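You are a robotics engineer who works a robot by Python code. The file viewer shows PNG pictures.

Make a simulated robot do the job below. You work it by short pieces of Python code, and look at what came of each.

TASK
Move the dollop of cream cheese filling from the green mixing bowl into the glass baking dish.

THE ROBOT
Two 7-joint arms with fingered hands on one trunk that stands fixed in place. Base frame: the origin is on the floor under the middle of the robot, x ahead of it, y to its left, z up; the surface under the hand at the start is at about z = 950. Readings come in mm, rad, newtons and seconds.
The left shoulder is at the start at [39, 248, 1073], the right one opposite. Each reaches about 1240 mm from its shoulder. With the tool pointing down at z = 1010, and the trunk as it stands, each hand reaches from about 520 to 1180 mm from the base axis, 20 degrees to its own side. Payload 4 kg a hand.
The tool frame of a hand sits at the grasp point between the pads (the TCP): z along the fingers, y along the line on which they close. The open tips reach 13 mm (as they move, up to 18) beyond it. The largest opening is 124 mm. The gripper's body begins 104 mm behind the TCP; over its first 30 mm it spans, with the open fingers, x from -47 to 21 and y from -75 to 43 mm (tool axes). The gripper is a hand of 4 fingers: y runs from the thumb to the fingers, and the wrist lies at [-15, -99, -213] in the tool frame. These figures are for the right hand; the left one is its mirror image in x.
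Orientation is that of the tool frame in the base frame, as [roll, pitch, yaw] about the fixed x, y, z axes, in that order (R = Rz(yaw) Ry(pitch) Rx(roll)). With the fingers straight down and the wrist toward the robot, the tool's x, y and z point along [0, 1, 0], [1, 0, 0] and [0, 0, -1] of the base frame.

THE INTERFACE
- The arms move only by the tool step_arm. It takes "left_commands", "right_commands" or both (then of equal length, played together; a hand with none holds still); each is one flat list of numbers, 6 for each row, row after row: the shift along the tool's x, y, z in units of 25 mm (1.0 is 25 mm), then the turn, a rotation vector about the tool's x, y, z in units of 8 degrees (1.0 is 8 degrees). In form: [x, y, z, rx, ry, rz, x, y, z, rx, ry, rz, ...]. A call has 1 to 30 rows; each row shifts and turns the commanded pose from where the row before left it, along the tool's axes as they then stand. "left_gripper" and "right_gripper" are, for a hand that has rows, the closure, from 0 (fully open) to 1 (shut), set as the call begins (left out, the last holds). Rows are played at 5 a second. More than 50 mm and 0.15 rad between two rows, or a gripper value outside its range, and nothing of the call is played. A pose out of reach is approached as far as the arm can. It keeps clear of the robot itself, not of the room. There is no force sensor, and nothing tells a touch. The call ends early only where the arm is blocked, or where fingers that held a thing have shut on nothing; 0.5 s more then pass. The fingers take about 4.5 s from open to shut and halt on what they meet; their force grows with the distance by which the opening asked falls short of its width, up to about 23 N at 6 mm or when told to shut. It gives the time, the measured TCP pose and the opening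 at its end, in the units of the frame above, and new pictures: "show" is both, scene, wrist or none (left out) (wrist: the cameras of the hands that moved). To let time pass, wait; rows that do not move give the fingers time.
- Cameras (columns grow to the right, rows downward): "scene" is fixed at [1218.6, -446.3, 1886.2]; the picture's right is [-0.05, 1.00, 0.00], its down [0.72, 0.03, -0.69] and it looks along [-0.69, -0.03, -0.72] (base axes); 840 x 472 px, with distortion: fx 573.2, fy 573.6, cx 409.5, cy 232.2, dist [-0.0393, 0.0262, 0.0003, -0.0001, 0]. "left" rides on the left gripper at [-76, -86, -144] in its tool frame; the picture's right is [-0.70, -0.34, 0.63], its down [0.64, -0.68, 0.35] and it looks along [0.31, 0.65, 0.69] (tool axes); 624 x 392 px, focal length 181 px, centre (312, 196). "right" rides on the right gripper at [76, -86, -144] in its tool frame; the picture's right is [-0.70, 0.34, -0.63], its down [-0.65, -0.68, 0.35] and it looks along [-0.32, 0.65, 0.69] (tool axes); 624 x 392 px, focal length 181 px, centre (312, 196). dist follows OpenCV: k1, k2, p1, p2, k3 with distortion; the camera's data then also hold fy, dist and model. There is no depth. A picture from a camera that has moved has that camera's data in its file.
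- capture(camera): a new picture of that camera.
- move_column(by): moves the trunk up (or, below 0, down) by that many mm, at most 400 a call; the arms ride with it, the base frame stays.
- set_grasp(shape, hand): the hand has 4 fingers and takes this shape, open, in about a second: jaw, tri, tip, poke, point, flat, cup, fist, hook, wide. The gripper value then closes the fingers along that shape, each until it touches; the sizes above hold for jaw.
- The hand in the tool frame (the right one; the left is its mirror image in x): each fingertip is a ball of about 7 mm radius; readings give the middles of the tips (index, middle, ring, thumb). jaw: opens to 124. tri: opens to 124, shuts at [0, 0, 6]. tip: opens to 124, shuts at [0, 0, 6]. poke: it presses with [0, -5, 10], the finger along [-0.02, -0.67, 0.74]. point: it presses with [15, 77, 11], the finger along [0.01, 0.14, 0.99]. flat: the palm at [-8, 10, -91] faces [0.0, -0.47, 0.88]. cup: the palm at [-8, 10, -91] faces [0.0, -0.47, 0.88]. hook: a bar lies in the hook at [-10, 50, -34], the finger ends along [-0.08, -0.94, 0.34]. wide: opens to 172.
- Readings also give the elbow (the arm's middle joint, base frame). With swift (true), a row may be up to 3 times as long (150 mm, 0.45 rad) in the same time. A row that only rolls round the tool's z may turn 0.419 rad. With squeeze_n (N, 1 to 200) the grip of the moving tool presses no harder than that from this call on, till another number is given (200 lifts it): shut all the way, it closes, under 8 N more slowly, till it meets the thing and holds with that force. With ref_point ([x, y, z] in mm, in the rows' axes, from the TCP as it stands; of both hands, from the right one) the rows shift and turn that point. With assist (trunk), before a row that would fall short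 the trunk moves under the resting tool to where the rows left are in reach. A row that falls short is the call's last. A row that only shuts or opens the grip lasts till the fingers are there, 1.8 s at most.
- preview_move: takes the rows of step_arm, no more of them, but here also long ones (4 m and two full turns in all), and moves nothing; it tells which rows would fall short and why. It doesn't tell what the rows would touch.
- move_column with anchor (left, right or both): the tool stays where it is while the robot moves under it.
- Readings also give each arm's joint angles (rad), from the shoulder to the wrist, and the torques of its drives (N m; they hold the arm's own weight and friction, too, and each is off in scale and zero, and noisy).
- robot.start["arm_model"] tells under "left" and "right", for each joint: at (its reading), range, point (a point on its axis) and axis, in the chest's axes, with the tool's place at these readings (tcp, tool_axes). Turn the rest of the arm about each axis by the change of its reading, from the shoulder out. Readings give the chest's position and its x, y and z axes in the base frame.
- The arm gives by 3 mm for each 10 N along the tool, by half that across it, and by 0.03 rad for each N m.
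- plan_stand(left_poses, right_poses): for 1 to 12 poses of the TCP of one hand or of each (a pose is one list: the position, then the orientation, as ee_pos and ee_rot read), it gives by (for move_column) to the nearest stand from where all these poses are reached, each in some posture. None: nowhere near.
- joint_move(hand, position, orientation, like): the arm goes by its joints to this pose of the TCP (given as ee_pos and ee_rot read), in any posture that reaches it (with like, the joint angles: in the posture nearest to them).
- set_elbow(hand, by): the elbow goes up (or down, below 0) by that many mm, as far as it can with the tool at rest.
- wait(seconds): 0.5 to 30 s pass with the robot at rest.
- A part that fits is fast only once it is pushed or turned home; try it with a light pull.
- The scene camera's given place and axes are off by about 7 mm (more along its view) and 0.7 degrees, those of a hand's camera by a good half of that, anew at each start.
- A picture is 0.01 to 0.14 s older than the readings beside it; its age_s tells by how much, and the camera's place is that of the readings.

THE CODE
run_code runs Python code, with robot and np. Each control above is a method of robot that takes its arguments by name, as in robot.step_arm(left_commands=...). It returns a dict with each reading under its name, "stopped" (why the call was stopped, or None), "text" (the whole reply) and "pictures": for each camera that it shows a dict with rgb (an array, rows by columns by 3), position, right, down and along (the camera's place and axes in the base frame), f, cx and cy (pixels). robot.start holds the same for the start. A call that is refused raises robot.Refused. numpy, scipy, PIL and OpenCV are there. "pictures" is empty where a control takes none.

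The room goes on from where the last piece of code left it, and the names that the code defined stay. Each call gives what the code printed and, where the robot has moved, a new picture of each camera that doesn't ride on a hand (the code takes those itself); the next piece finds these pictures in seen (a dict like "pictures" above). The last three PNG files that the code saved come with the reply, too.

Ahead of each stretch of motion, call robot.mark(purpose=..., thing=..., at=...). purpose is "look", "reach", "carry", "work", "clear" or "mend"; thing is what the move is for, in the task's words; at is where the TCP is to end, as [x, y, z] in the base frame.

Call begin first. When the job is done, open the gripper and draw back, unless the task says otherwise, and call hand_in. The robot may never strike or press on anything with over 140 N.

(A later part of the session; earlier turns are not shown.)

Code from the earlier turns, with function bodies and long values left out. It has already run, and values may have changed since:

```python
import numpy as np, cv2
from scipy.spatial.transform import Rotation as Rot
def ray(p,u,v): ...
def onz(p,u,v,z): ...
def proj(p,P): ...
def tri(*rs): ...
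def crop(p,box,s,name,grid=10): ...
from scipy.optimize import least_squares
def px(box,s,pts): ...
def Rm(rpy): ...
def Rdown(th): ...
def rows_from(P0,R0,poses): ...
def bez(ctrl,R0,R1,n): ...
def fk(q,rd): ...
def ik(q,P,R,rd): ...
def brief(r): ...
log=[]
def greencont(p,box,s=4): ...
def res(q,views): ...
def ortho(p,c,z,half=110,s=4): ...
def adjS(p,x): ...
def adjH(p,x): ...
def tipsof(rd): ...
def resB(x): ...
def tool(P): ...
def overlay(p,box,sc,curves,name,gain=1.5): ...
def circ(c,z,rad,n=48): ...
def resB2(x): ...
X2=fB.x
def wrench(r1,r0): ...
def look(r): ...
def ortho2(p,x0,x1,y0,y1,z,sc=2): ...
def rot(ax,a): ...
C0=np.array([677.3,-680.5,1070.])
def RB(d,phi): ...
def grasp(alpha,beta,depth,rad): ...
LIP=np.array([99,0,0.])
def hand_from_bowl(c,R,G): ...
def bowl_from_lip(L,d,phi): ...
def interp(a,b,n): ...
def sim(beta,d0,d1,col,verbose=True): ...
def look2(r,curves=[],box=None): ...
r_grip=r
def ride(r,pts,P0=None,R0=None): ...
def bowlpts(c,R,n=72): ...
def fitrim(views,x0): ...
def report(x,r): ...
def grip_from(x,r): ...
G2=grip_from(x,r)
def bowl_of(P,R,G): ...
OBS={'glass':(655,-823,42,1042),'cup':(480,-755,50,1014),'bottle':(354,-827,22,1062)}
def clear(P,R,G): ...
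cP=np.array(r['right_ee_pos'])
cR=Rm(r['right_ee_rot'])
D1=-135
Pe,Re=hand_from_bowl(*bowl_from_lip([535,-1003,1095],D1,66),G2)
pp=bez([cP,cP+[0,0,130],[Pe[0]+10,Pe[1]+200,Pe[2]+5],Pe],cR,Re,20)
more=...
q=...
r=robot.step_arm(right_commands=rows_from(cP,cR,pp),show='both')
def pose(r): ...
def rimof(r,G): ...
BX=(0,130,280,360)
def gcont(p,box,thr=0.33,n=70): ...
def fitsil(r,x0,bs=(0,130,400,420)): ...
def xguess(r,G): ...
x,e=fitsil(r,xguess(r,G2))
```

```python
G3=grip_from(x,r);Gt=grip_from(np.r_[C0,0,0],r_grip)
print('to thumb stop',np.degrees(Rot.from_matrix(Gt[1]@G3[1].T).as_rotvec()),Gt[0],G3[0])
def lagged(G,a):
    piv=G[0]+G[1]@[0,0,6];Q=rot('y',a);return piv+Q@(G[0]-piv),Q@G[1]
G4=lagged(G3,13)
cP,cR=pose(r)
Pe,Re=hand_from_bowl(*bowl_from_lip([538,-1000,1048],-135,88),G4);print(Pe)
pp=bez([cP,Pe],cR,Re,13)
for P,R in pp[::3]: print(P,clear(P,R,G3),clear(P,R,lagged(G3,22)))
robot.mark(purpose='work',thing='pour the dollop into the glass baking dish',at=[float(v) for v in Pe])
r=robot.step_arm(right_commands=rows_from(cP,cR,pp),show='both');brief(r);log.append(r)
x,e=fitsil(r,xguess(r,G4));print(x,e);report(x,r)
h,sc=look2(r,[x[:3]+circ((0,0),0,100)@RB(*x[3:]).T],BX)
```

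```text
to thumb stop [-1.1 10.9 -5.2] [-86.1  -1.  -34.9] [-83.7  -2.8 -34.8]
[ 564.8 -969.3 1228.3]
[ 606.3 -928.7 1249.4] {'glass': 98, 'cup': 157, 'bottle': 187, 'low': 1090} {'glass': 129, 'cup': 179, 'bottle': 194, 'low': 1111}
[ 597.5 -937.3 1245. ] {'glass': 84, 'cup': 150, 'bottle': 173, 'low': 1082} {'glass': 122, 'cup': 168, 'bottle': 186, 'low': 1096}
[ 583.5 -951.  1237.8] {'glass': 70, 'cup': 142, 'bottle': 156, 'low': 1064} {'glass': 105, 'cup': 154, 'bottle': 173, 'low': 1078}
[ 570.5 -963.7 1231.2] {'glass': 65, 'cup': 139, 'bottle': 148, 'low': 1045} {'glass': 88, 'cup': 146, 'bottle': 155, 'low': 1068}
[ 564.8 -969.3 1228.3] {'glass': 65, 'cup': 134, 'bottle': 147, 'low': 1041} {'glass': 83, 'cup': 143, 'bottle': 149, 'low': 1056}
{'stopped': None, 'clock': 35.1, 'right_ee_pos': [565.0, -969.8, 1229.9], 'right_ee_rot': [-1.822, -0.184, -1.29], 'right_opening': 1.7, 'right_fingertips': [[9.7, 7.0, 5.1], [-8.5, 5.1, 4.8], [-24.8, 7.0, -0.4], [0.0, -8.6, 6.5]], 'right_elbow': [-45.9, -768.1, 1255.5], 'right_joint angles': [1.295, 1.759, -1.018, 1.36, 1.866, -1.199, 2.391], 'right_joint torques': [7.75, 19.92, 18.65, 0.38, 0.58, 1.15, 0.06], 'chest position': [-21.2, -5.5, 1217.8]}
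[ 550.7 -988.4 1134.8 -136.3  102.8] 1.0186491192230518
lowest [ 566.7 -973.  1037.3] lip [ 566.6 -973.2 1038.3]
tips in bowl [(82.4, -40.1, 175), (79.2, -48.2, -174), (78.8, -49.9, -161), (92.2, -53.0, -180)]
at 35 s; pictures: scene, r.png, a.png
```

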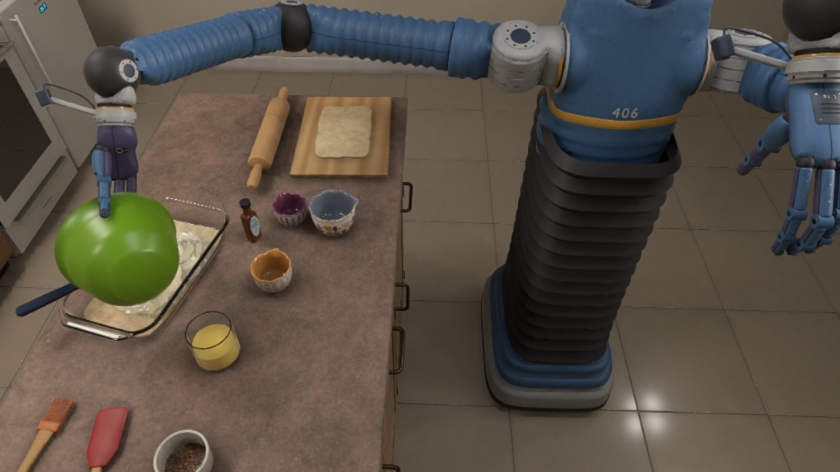

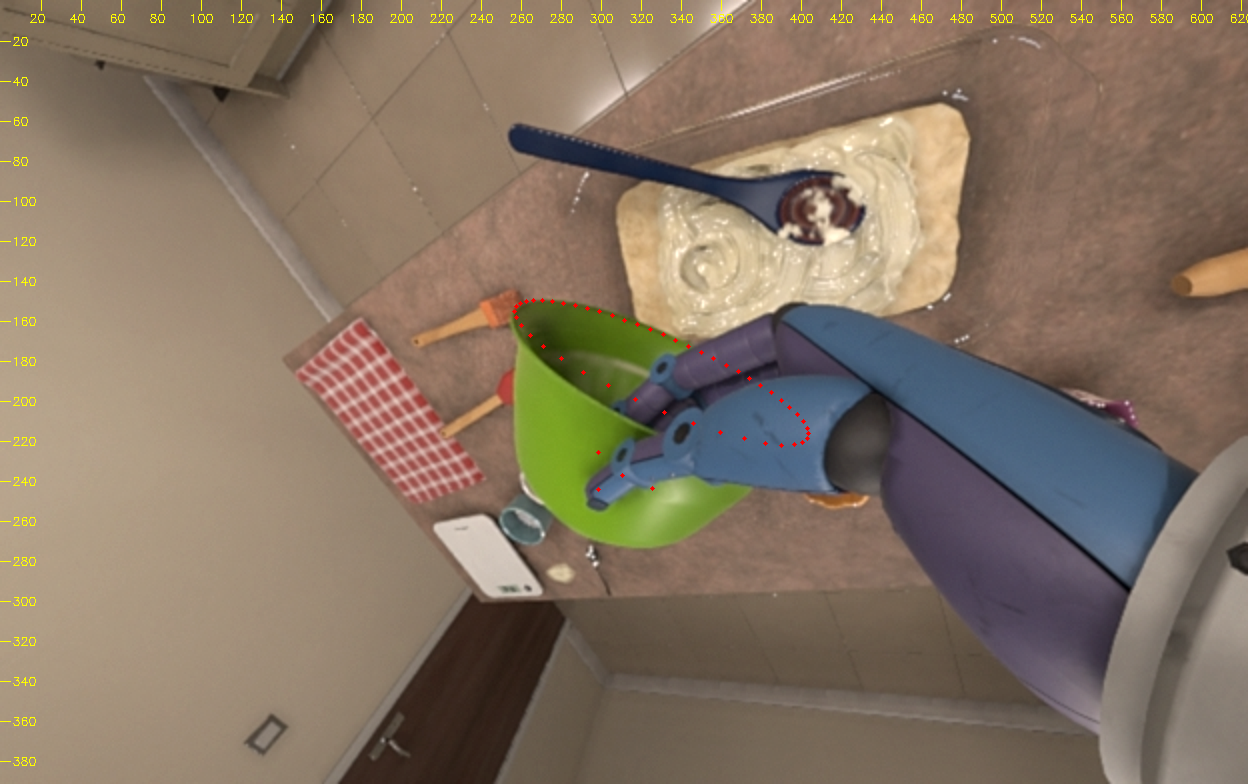

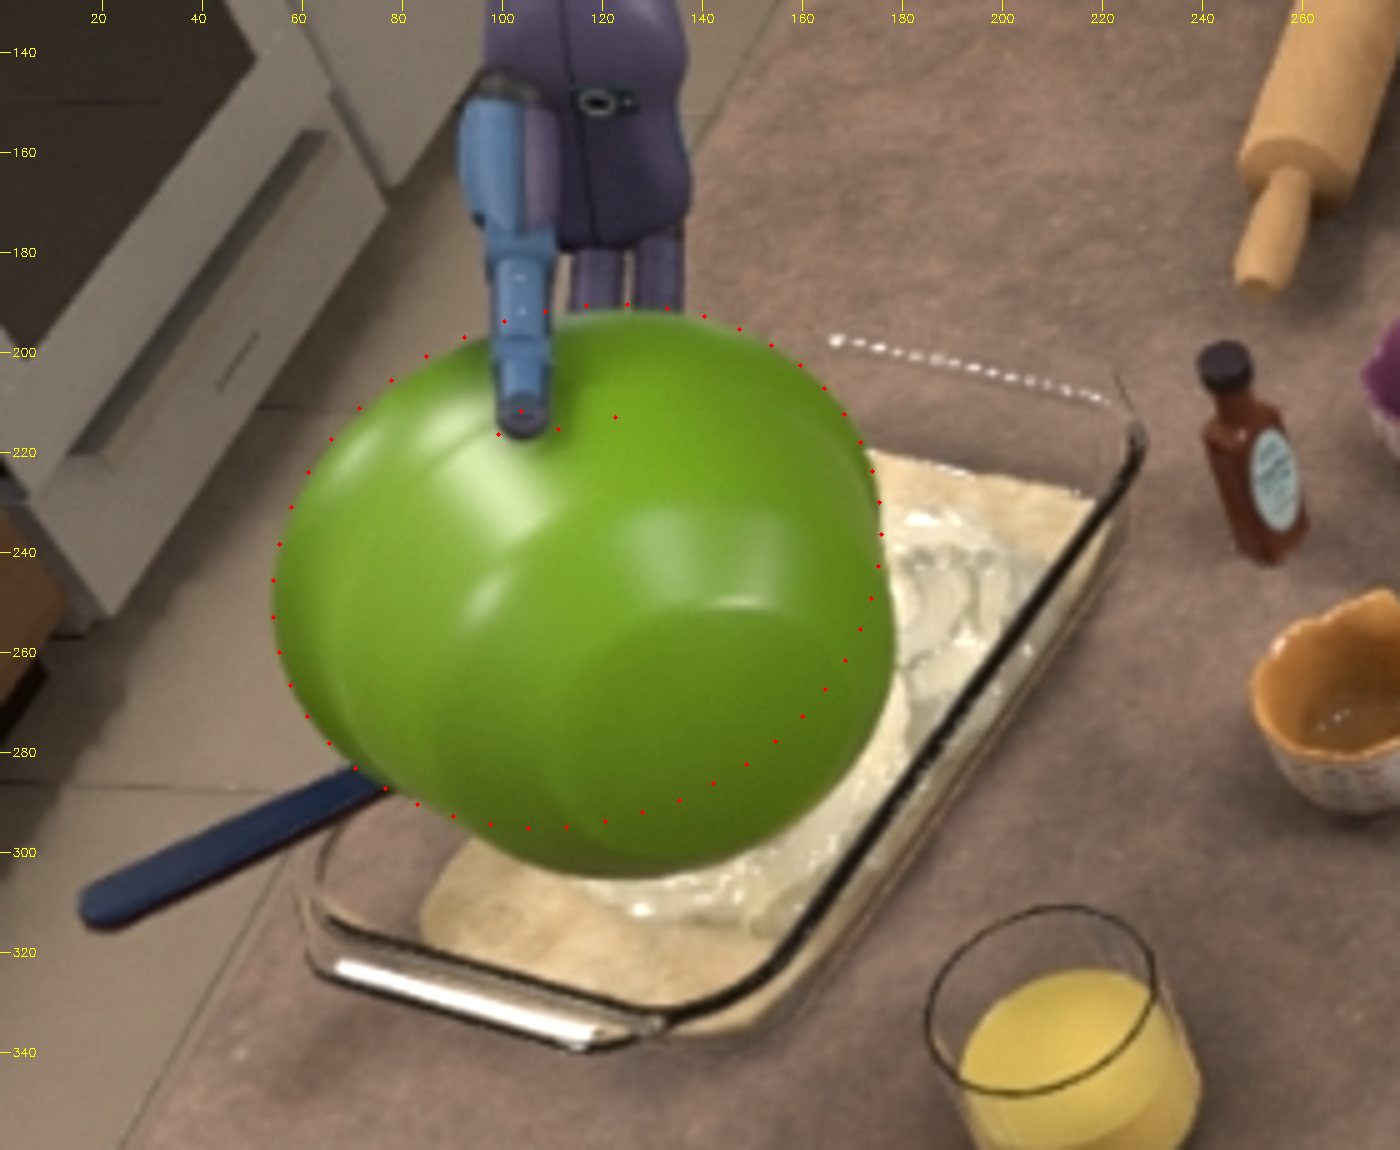

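```python
ps=px((0,130),5,[(625,310),(720,325),(800,370),(855,440),(878,510),(470,350),(390,405),(320,475),(275,570),(285,670),(335,745)])
ph=px((0,0),2,[(511,316),(520,303),(545,299),(590,306),(640,322),(685,343),(520,340),(545,364),(580,391),(620,414),(650,429)])
x,e=fitrim([(sc,ps),(h,ph)],x);print(x,e);report(x,r)
G5=grip_from(x,r)
look2(r,[x[:3]+circ((0,0),0,100)@RB(*x[3:]).T,x[:3]+circ((0,0),-120,48)@RB(*x[3:]).T,circ((525,-1012),982,45,20)],BX)
cP,cR=pose(r);q=np.array(r['right_joint angles'])
more=[hand_from_bowl(*bowl_from_lip([542,-995,z],d,phi),G5) for phi,z,d in((100,1040,-136),(110,1040,-138),(120,1040,-140),(130,1045,-143),(140,1055,-146),(150,1070,-150),(160,1090,-153))]
for P,R in more:
    q=ik(q,P,R,r);print(P,clear(P,R,G5),fk(q,r)[2][3],fk(q,r)[2][5],np.round(q,2).tolist())
print(robot.preview_move(right_commands=rows_from(cP,cR,more))['text'])
```

```text
[ 553.5 -986.7 1135.6 -138.    99.5] 0.6223812728575235
lowest [ 565.7 -975.7 1037. ] lip [ 565.6 -975.8 1038. ]
tips in bowl [(84.2, -32.1, 176), (81.8, -39.9, -173), (81.8, -41.3, -161), (94.9, -44.2, -179)]
[ 541.3 -991.7 1232. ] {'glass': 85, 'cup': 146, 'bottle': 142, 'low': 1039} [ -39.2 -767.6 1252.6] [  356.5 -1011.9  1376.9] [1.3, 1.75, -1.02, 1.26, 1.92, -1.26, 2.28]
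[  516.6 -1014.   1229.4] {'glass': 103, 'cup': 152, 'bottle': 140, 'low': 1039} [ -66.8 -764.  1253.2] [  314.2 -1043.1  1346.5] [1.35, 1.8, -1.14, 1.24, 2.14, -1.16, 2.22]
[  491.1 -1034.   1221. ] {'glass': 120, 'cup': 153, 'bottle': 137, 'low': 1039} [ -91.3 -760.  1246.7] [  274.2 -1067.4  1306.9] [1.41, 1.85, -1.28, 1.22, 2.37, -1.07, 2.13]
[  464.8 -1049.6  1212.2] {'glass': 138, 'cup': 153, 'bottle': 135, 'low': 1044} [-117.5 -754.4 1233.6] [  236.9 -1078.9  1264.1] [1.51, 1.9, -1.43, 1.23, 2.57, -0.98, 2.05]
[  439.2 -1060.9  1203.2] {'glass': 153, 'cup': 155, 'bottle': 132, 'low': 1054} [-141.7 -747.7 1211.8] [  205.1 -1081.6  1219.7] [1.63, 1.94, -1.58, 1.25, 2.77, -0.91, 1.97]
[  414.2 -1065.5  1194.8] {'glass': 158, 'cup': 157, 'bottle': 129, 'low': 1070} [-168.6 -737.1 1180.4] [  179.4 -1069.7  1175.3] [1.77, 2.0, -1.71, 1.31, 2.93, -0.82, 1.89]
[  393.3 -1067.6  1187.5] {'glass': 161, 'cup': 162, 'bottle': 128, 'low': 1090} [-185.1 -725.5 1138.5] [  164.4 -1056.5  1132.7] [1.93, 2.06, -1.83, 1.36, 3.06, -0.76, 1.81]
every row is in reach
right fingertips at the last pose, as now bent (base frame): [[402.0, -1075.0, 1183.0], [400.0, -1058.0, 1189.0], [395.0, -1042.0, 1190.0], [394.0, -1070.0, 1198.0]]
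at 35 s; pictures: scene, r.png, a.png
```

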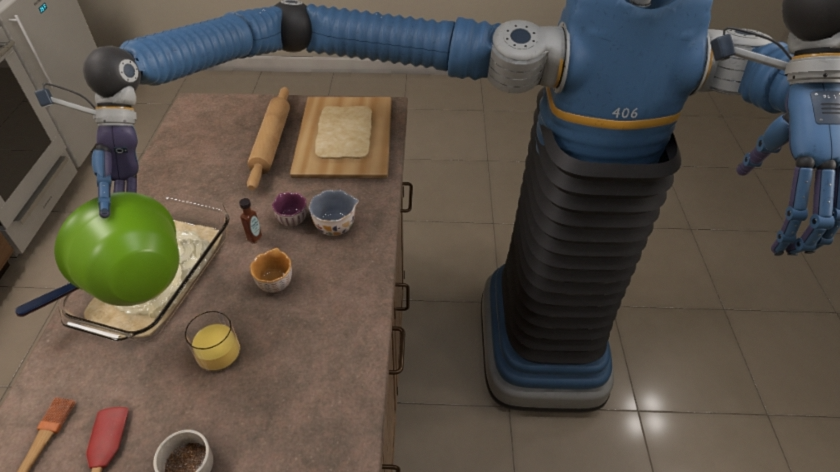

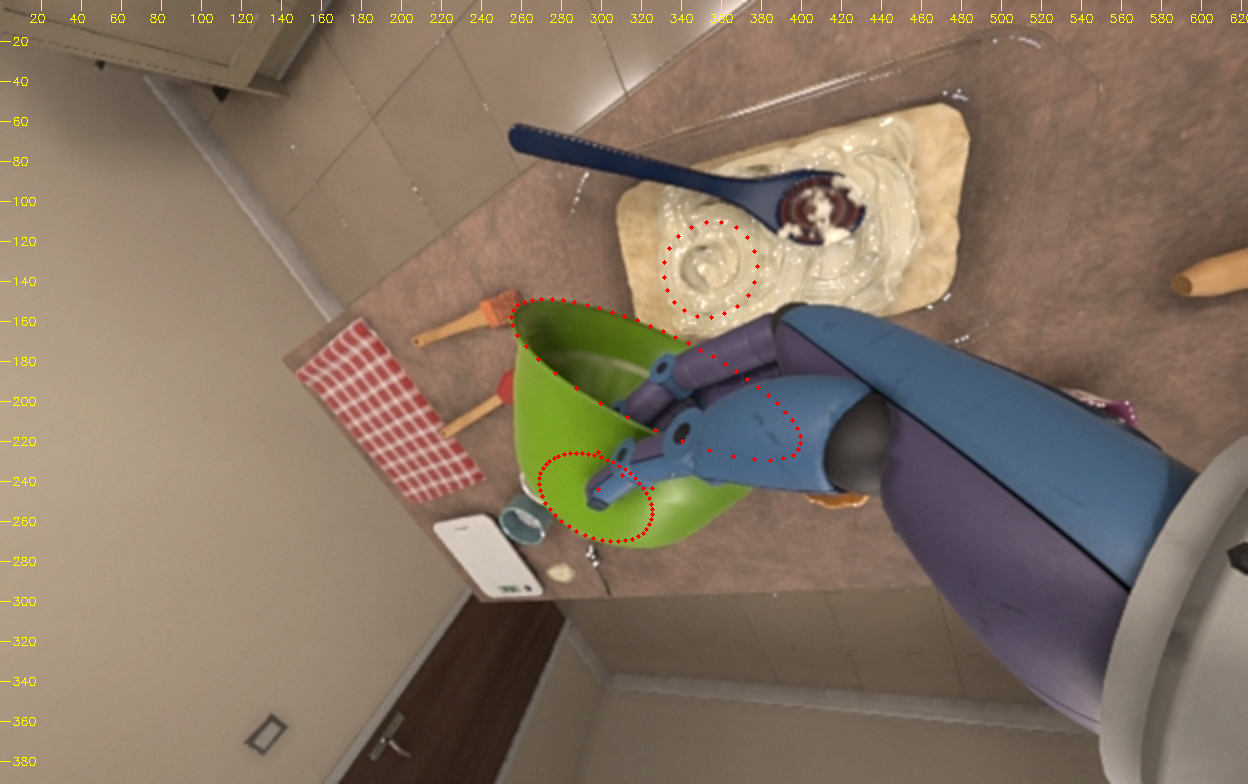

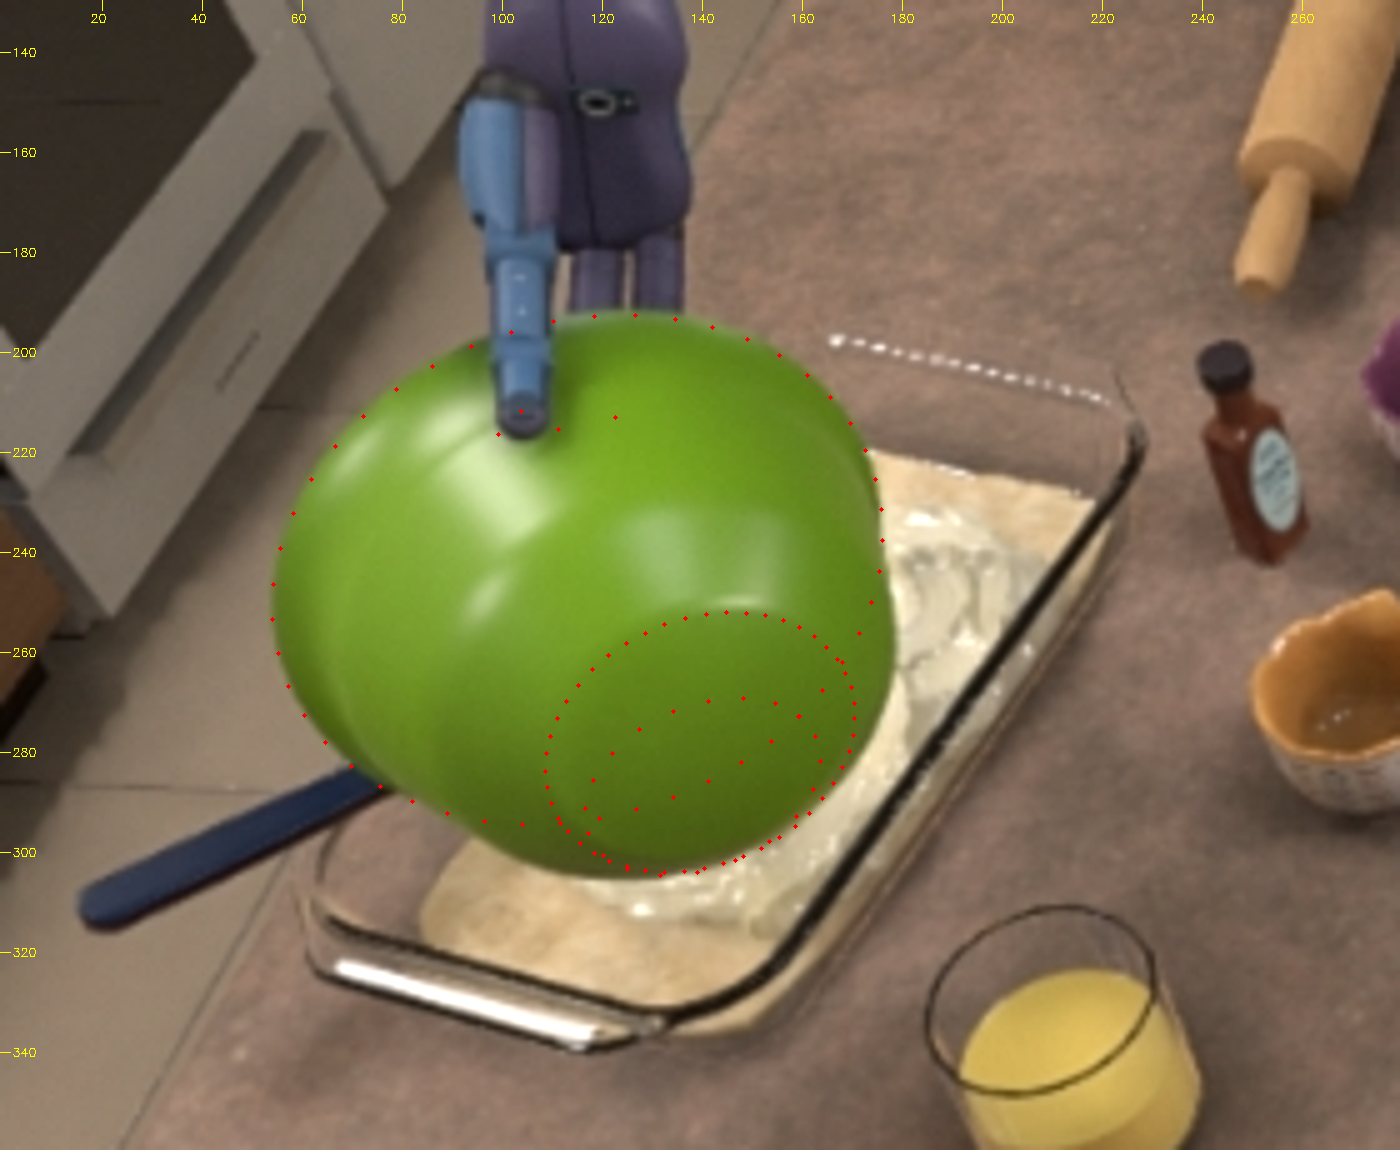

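```python
def tiltpath(a,b,G,n):
    a=np.array(a,float);b=np.array(b,float);o=[]
    for i in range(1,n+1):
        s=i/n;s=s*s*(3-2*s);v=a+(b-a)*s;o.append(hand_from_bowl(*bowl_from_lip(v[:3],v[3],v[4]),G))
    return o
def grip_plain(x,r):
    R=RB(*x[3:]);P,Rh=pose(r);return (R.T@(P-x[:3]),R.T@Rh)
G5=grip_plain(x,r);cur=np.r_[x[:3]+RB(*x[3:])@LIP,x[3:]]
nxt=[554,-986,1038,-142,125]
pp=tiltpath(cur,nxt,G5,11);pp+=[pp[-1]]*3
robot.mark(purpose='work',thing='pour the dollop into the glass baking dish',at=[float(v) for v in pp[-1][0]])
r=robot.step_arm(right_commands=rows_from(*pose(r),pp),show='both');brief(r);log.append(r)
h,sc=look2(r,[rimof(r,G5)],BX)
```

```text
{'stopped': None, 'clock': 38.0, 'right_ee_pos': [488.3, -1031.2, 1211.8], 'right_ee_rot': [-1.423, 0.022, -1.387], 'right_opening': 2.3, 'right_fingertips': [[6.2, 7.2, 4.5], [-9.8, 5.8, 5.6], [-25.5, 6.0, -0.9], [-0.6, -7.1, 7.0]], 'right_elbow': [-113.6, -752.4, 1244.2], 'right_joint angles': [1.456, 1.895, -1.36, 1.292, 2.461, -0.958, 2.114], 'right_joint torques': [1.13, 9.75, 18.39, -0.72, 1.2, 0.59, 0.0], 'chest position': [-21.2, -6.8, 1217.6]}
at 38 s; pictures: scene, r.png, a.png
```

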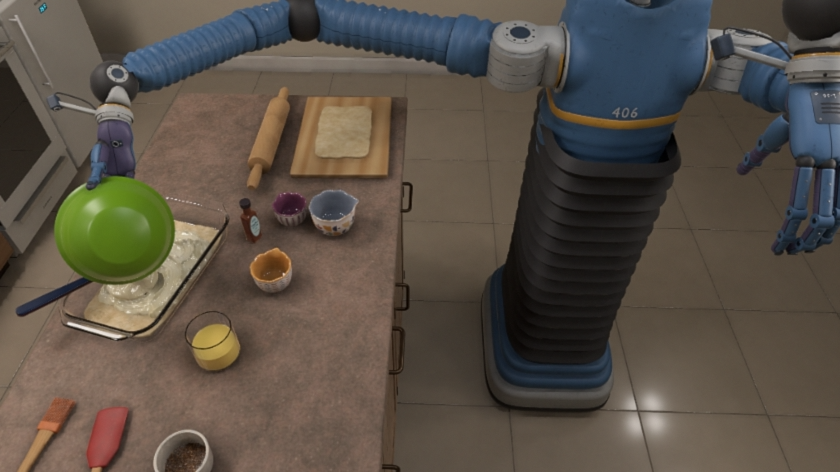

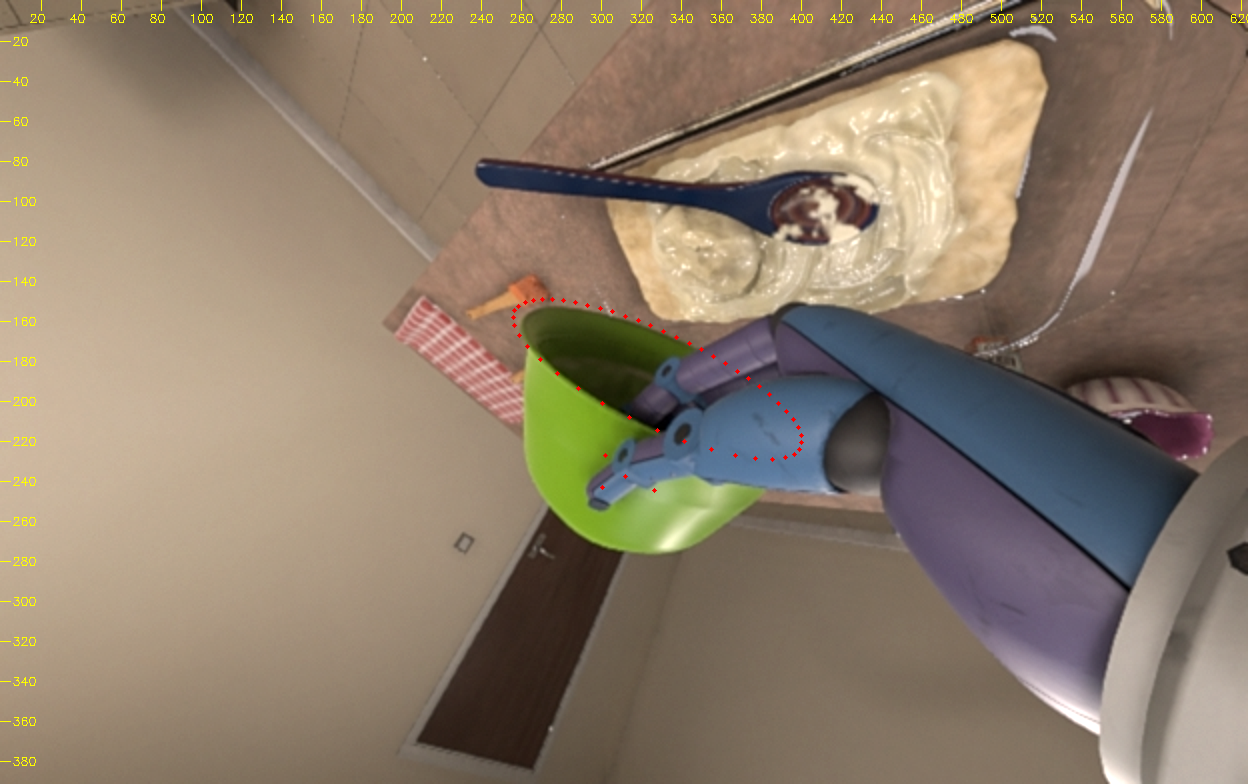

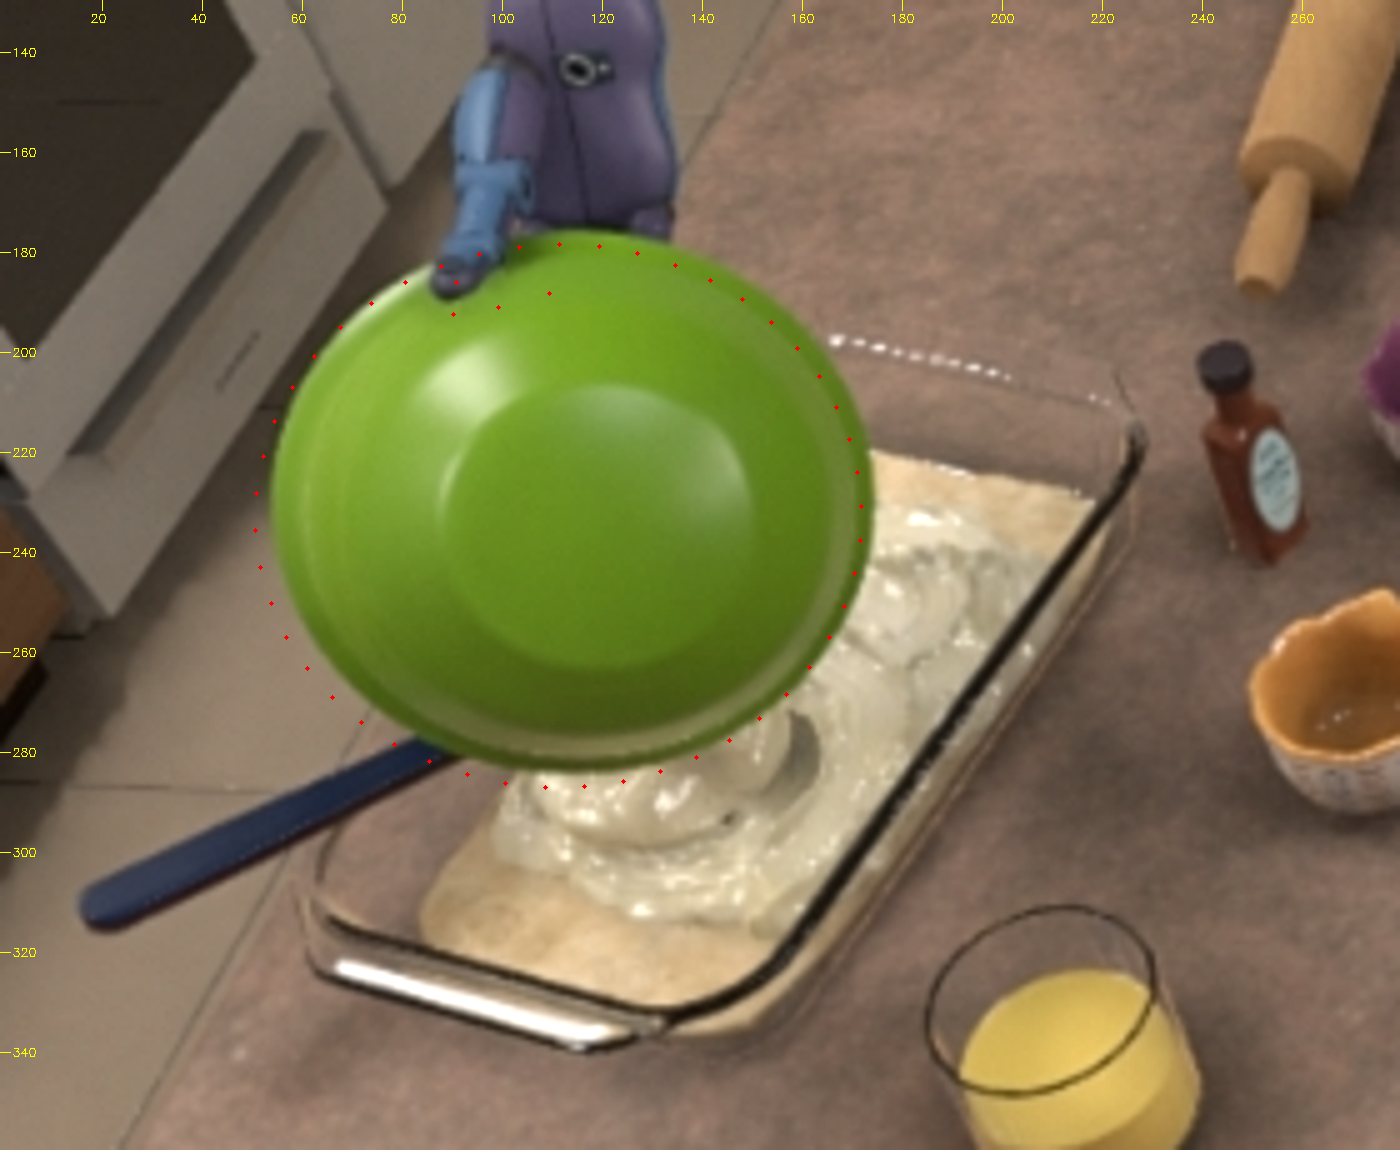

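```python
from scipy.interpolate import CubicSpline
from scipy.spatial.transform import RotationSpline
Ge=((G2[0]+G3[0])/2,Rot.from_matrix([G2[1],G3[1]]).mean().as_matrix())
keys=[pose(r),hand_from_bowl(*bowl_from_lip([550,-985,1075],-137,92),G5),
      hand_from_bowl(np.array([590,-930,1215.]),RB(-118,50),G3),
      hand_from_bowl(np.array([655,-760,1212.]),RB(-88,18),Ge),
      hand_from_bowl(np.array([675,-680,1170.]),RB(-73,4),Ge),
      hand_from_bowl(np.array([677,-672,1110.]),RB(-70,0),Ge)]
Ps=np.array([k[0] for k in keys]);Rs=Rot.from_matrix([k[1] for k in keys])
cost=np.r_[0,np.cumsum(np.hypot(np.linalg.norm(np.diff(Ps,axis=0),axis=1)/30,np.degrees((Rs[:-1].inv()*Rs[1:]).magnitude())/7))]
cs=CubicSpline(cost,Ps,bc_type='natural');rsp=RotationSpline(cost,Rs)
v=np.minimum(1,np.minimum(np.arange(1,31)/5,np.arange(30,0,-1)/5));ts=np.cumsum(v)/v.sum()*cost[-1]
pp=[(cs(t),rsp(min(t,cost[-1])).as_matrix()) for t in ts]
rows=rows_from(*pose(r),pp);a=np.array(rows).reshape(-1,6);print(np.linalg.norm(a[:,:3],axis=1).max()*25,np.radians(np.linalg.norm(a[:,3:],axis=1).max()*8))
q=np.array(r['right_joint angles'])
for P,R in pp[1::2]:
    q=ik(q,P,R,r);print(P,clear(P,R,G2),clear(P,R,G3),fk(q,r)[2][3],fk(q,r)[2][5],np.round(q,2).tolist())
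print(robot.preview_move(right_commands=rows)['text'])
c1=robot.capture(camera='right')['pictures']['right'];crop(c1,(250,50,470,220),6,'r.png',grid=20);
```

```text
27.23455878468751 0.12624317465017107
[  498.  -1023.5  1219.3] {'glass': 101, 'cup': 132, 'bottle': 143, 'low': 1070} {'glass': 114, 'cup': 144, 'bottle': 136, 'low': 1047} [-102.2 -758.9 1247.6] [  277.7 -1050.1  1298.5] [1.41, 1.87, -1.3, 1.28, 2.38, -0.98, 2.16]
[  520.4 -1005.5  1236.2] {'glass': 96, 'cup': 131, 'bottle': 151, 'low': 1071} {'glass': 105, 'cup': 147, 'bottle': 143, 'low': 1055} [ -81.6 -762.5 1257.5] [  311.4 -1027.2  1342.8] [1.33, 1.83, -1.15, 1.3, 2.17, -1.06, 2.27]
[ 550.3 -979.4 1256.2] {'glass': 90, 'cup': 133, 'bottle': 160, 'low': 1076} {'glass': 96, 'cup': 153, 'bottle': 152, 'low': 1069} [ -41.5 -768.3 1258. ] [ 362.6 -989.3 1398.2] [1.26, 1.75, -0.95, 1.32, 1.88, -1.24, 2.38]
[ 576.1 -952.3 1267.7] {'glass': 84, 'cup': 135, 'bottle': 163, 'low': 1080} {'glass': 88, 'cup': 157, 'bottle': 160, 'low': 1084} [   7.8 -772.  1245.6] [ 413.7 -945.  1438.3] [1.25, 1.65, -0.8, 1.34, 1.59, -1.45, 2.41]
[ 596.7 -923.5 1269.4] {'glass': 72, 'cup': 138, 'bottle': 162, 'low': 1085} {'glass': 80, 'cup': 152, 'bottle': 167, 'low': 1100} [  54.4 -771.1 1231.6] [ 460.4 -893.7 1459.3] [1.28, 1.55, -0.74, 1.38, 1.35, -1.63, 2.35]
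[ 612.9 -891.9 1264.5] {'glass': 60, 'cup': 136, 'bottle': 161, 'low': 1092} {'glass': 71, 'cup': 144, 'bottle': 177, 'low': 1101} [  88.2 -767.5 1222.5] [ 499.4 -836.3 1463.3] [1.31, 1.48, -0.74, 1.45, 1.14, -1.75, 2.25]
[ 625.7 -856.5 1256.5] {'glass': 49, 'cup': 124, 'bottle': 164, 'low': 1091} {'glass': 64, 'cup': 136, 'bottle': 188, 'low': 1099} [ 109.4 -764.  1216.8] [ 527.6 -775.5 1454.9] [1.32, 1.44, -0.77, 1.53, 0.99, -1.82, 2.14]
[ 635.7 -816.5 1248.2] {'glass': 44, 'cup': 114, 'bottle': 172, 'low': 1086} {'glass': 60, 'cup': 129, 'bottle': 193, 'low': 1100} [ 122.3 -761.4 1212.5] [ 544.2 -714.1 1439.7] [1.33, 1.42, -0.81, 1.63, 0.87, -1.85, 2.04]
[ 643.1 -772.6 1238.6] {'glass': 41, 'cup': 107, 'bottle': 183, 'low': 1083} {'glass': 59, 'cup': 124, 'bottle': 200, 'low': 1101} [ 129.  -759.9 1208.9] [ 548.9 -653.7 1419. ] [1.32, 1.4, -0.85, 1.75, 0.77, -1.86, 1.96]
[ 647.9 -725.7 1226.2] {'glass': 37, 'cup': 103, 'bottle': 198, 'low': 1079} {'glass': 59, 'cup': 121, 'bottle': 212, 'low': 1101} [ 130.  -759.6 1205.5] [ 542.5 -595.7 1392. ] [1.3, 1.4, -0.88, 1.87, 0.69, -1.83, 1.89]
[ 650.  -677.  1209.3] {'glass': 35, 'cup': 103, 'bottle': 216, 'low': 1073} {'glass': 56, 'cup': 121, 'bottle': 228, 'low': 1098} [ 125.4 -760.5 1202.4] [ 525.6 -541.9 1356.9] [1.27, 1.41, -0.92, 2.0, 0.59, -1.77, 1.84]
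[ 649.7 -629.4 1185.1] {'glass': 44, 'cup': 106, 'bottle': 236, 'low': 1061} {'glass': 59, 'cup': 124, 'bottle': 249, 'low': 1091} [ 115.7 -762.4 1199.4] [ 501.2 -496.4 1310.8] [1.23, 1.43, -0.97, 2.12, 0.48, -1.68, 1.82]
[ 648.1 -597.9 1143. ] {'glass': 46, 'cup': 102, 'bottle': 243, 'low': 1031} {'glass': 54, 'cup': 117, 'bottle': 261, 'low': 1059} [ 103.1 -764.6 1195.4] [ 480.6 -470.8 1249.4] [1.16, 1.46, -1.03, 2.21, 0.32, -1.58, 1.85]
[ 647.  -593.  1097.9] {'glass': 33, 'cup': 90, 'bottle': 236, 'low': 992} {'glass': 40, 'cup': 101, 'bottle': 256, 'low': 1016} [  95.  -765.8 1191.1] [ 473.  -467.7 1195.6] [1.09, 1.47, -1.09, 2.23, 0.21, -1.52, 1.91]
[ 646.5 -593.3 1076.5] {'glass': 26, 'cup': 84, 'bottle': 233, 'low': 973} {'glass': 34, 'cup': 95, 'bottle': 251, 'low': 996} [  92.  -766.1 1188.9] [ 470.1 -468.6 1170.7] [1.06, 1.48, -1.12, 2.23, 0.15, -1.5, 1.94]
every row is in reach
right fingertips at the last pose, as now bent (base frame): [[657.0, -596.0, 1078.0], [645.0, -605.0, 1072.0], [630.0, -613.0, 1071.0], [648.0, -591.0, 1066.0]]
at 38 s; pictures: scene, r.png
```

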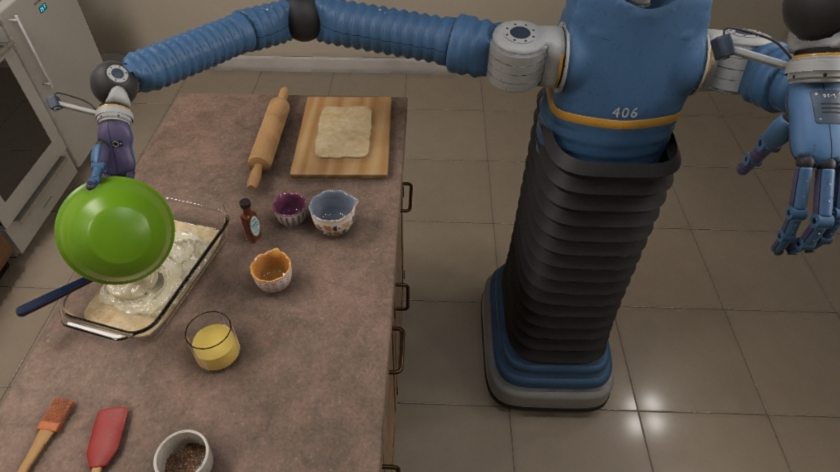

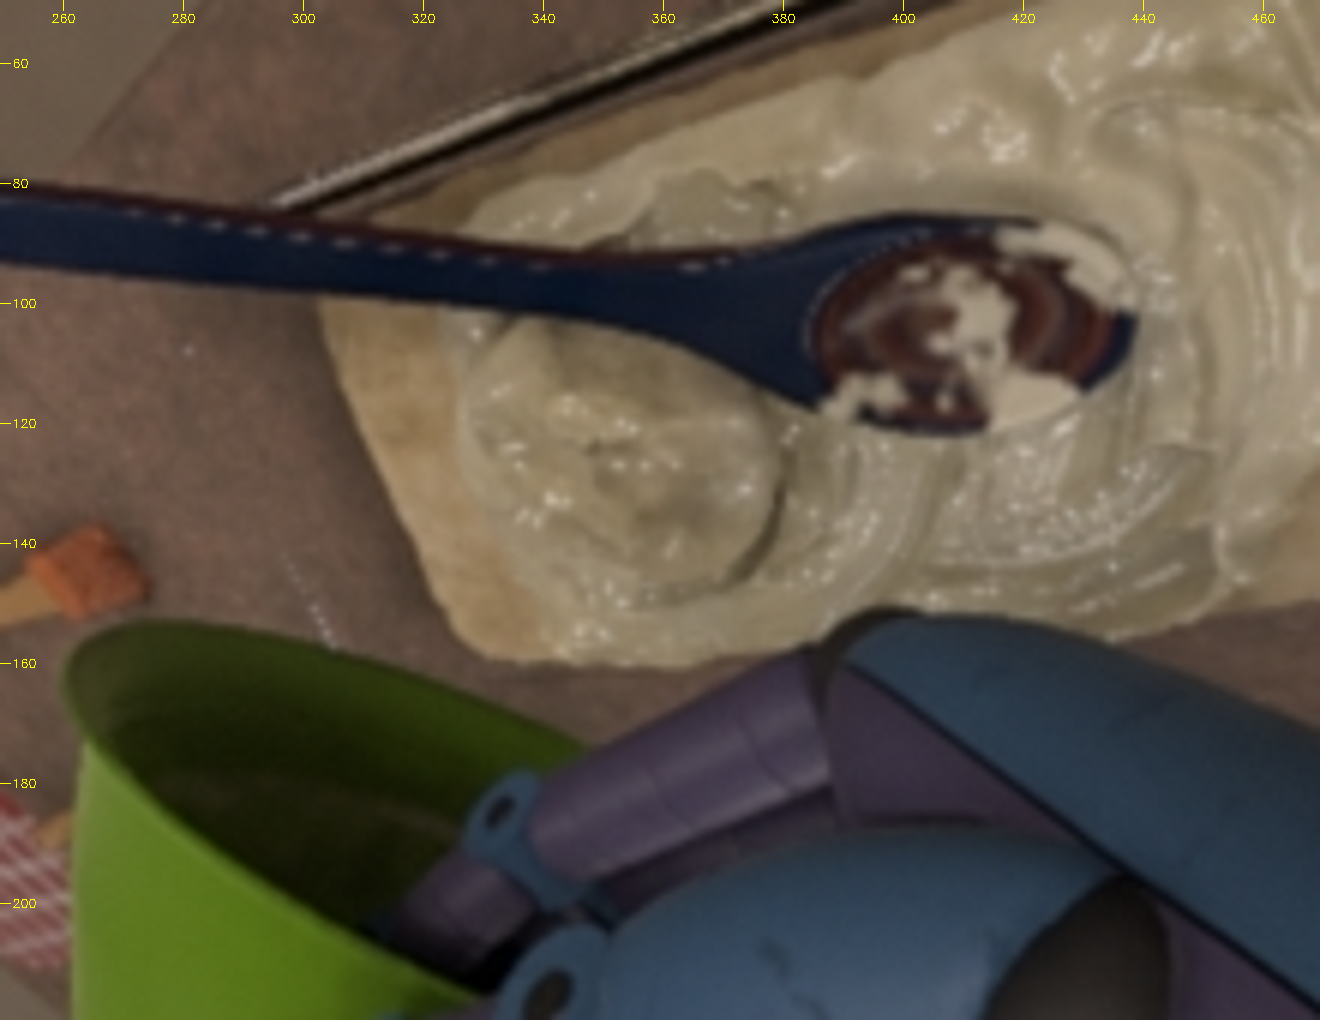

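```python
robot.mark(purpose='carry',thing='green mixing bowl',at=[646,-595,1036])
r=robot.step_arm(right_commands=rows,show='both');brief(r);log.append(r)
x,e=fitsil(r,np.r_[xguess(r,Ge)[:3],-70,3]);print(x,e);report(x,r)
h,sc=look2(r,[rimof(r,Ge)])
```

```text
{'stopped': None, 'clock': 44.5, 'right_ee_pos': [647.1, -592.1, 1074.9], 'right_ee_rot': [2.472, -0.343, 0.722], 'right_opening': 1.8, 'right_fingertips': [[4.9, 7.4, 5.4], [-10.3, 5.0, 4.5], [-26.3, 3.7, -0.5], [0.0, -7.8, 6.7]], 'right_elbow': [88.9, -761.8, 1192.4], 'right_joint angles': [1.03, 1.482, -1.077, 2.241, 0.154, -1.508, 1.936], 'right_joint torques': [15.46, 22.01, 16.4, 1.99, -2.09, -0.26, 0.09], 'chest position': [-19.3, -4.3, 1216.9]}
[ 675.5 -679.1 1111.4  -95.4   11.2] 1.2574219640890878
lowest [ 673.5 -699.7  984.9] lip [ 666.3 -775.7 1092.1]
tips in bowl [(77.4, -49.6, -160), (73.7, -53.7, -149), (75.0, -54.3, -136), (84.9, -62.2, -155)]
at 44 s; pictures: scene, r.png, a.png
```

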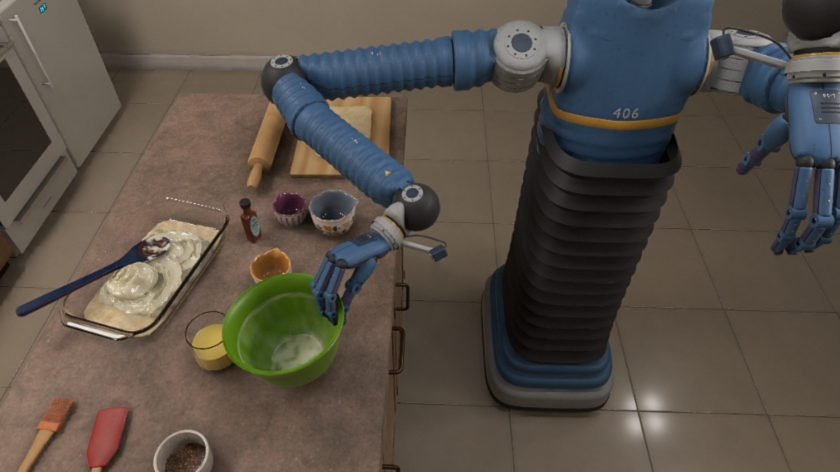

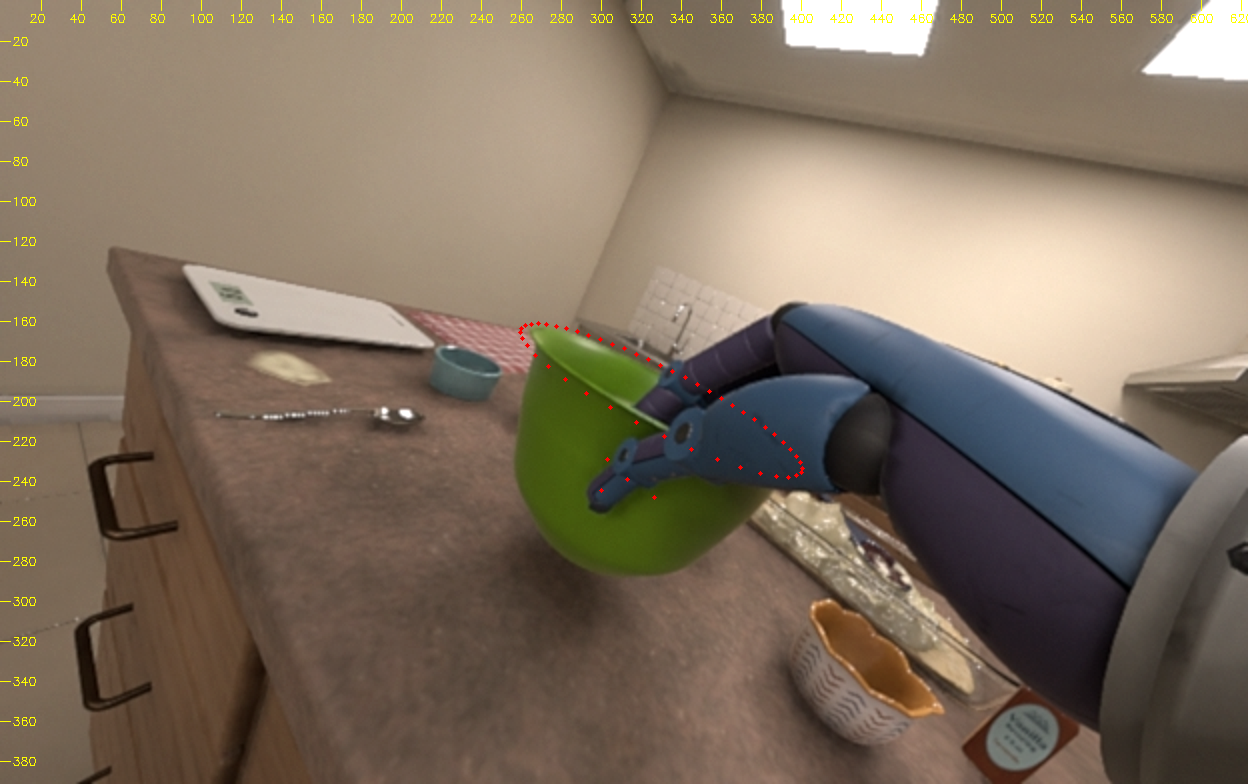

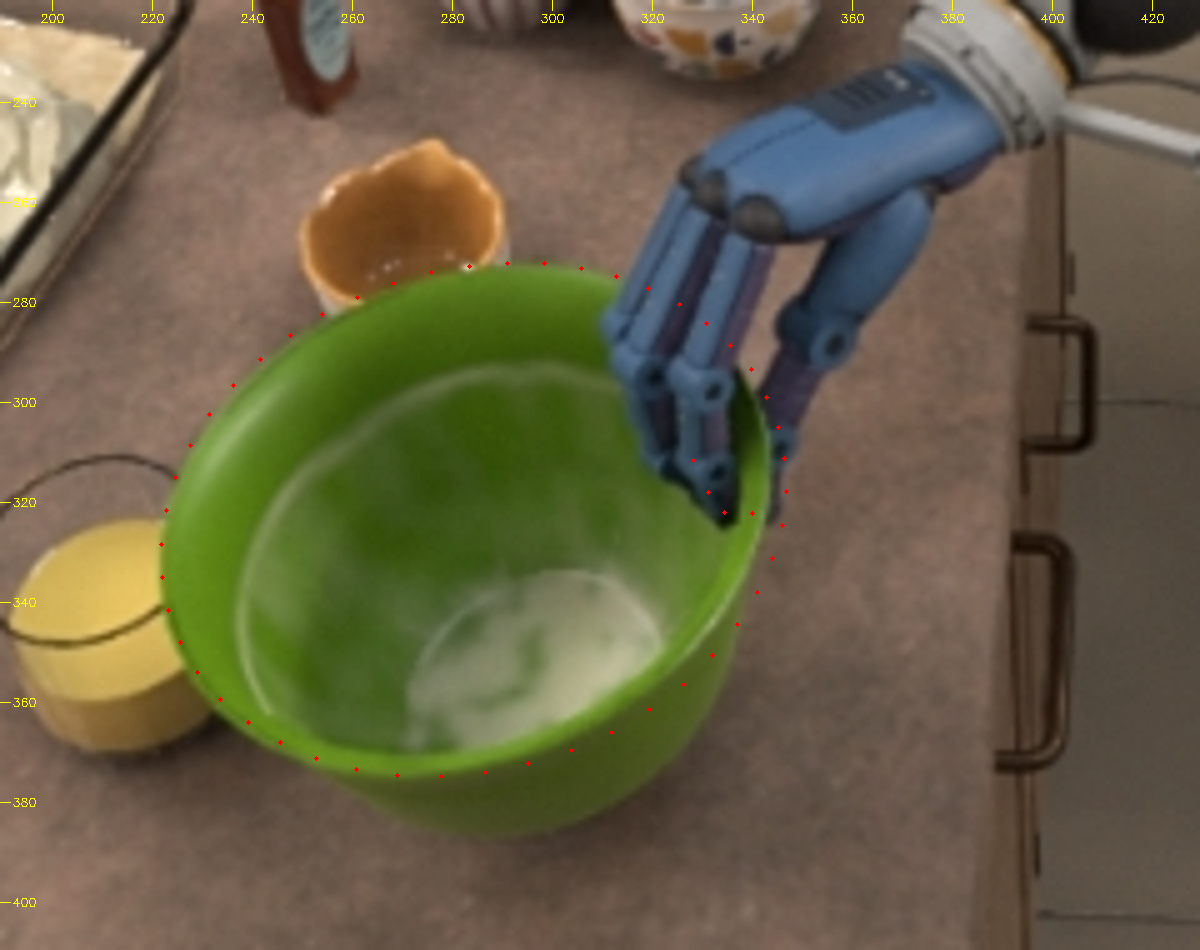

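```python
ps=px((190,220),5,[(600,278),(530,264),(450,271),(370,298),(290,348),(220,420),(175,495),(162,570),(180,645),(230,712),(310,760),(400,776),(500,763),(600,725),(690,658),(745,580),(770,480),(762,410)])
ph=px((0,0),2,[(531,337),(541,328),(570,331),(610,347),(655,369),(545,358),(575,381),(610,403),(650,425)])
x,e=fitrim([(sc,ps),(h,ph)],[672,-676,1105,-100,4]);print(x,e);report(x,r)
Rb=RB(*x[3:]);Q=(Rb@rot('z',-x[3])).T
cP,cR=pose(r)
Pe=np.array([677,-677,1068.5])+Q@(cP-x[:3]);Re=Q@cR;print(Pe)
assert abs(x[4])<9 and 1029<Pe[2]<1044
robot.mark(purpose='carry',thing='green mixing bowl',at=[float(v) for v in Pe])
pp=bez([cP,Pe],cR,Re,8)
r=robot.step_arm(right_commands=rows_from(cP,cR,pp),show='both');brief(r);log.append(r)
h,sc=look2(r,[circ((677,-677),1070,100)])
```

```text
[ 675.5 -674.  1104.9 -103.8    2.8] 0.6980280321589646
lowest [ 666.2 -712.   982.9] lip [ 651.9 -770.  1100.2]
tips in bowl [(79.0, -31.5, -152), (75.7, -36.8, -142), (76.8, -38.7, -129), (88.1, -43.2, -148)]
[ 648.2 -596.6 1035. ]
{'stopped': None, 'clock': 46.4, 'right_ee_pos': [647.7, -597.7, 1036.9], 'right_ee_rot': [2.444, -0.303, 0.73], 'right_opening': 2.2, 'right_fingertips': [[4.9, 7.4, 5.4], [-10.3, 5.0, 4.5], [-26.3, 3.7, -0.5], [0.0, -7.8, 6.7]], 'right_elbow': [92.7, -760.5, 1181.6], 'right_joint angles': [0.972, 1.471, -1.112, 2.224, 0.059, -1.499, 1.965], 'right_joint torques': [16.15, 23.83, 16.48, 2.35, -2.12, -0.31, 0.03], 'chest position': [-19.3, -4.4, 1216.9]}
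at 46 s; pictures: scene, r.png, a.png
```

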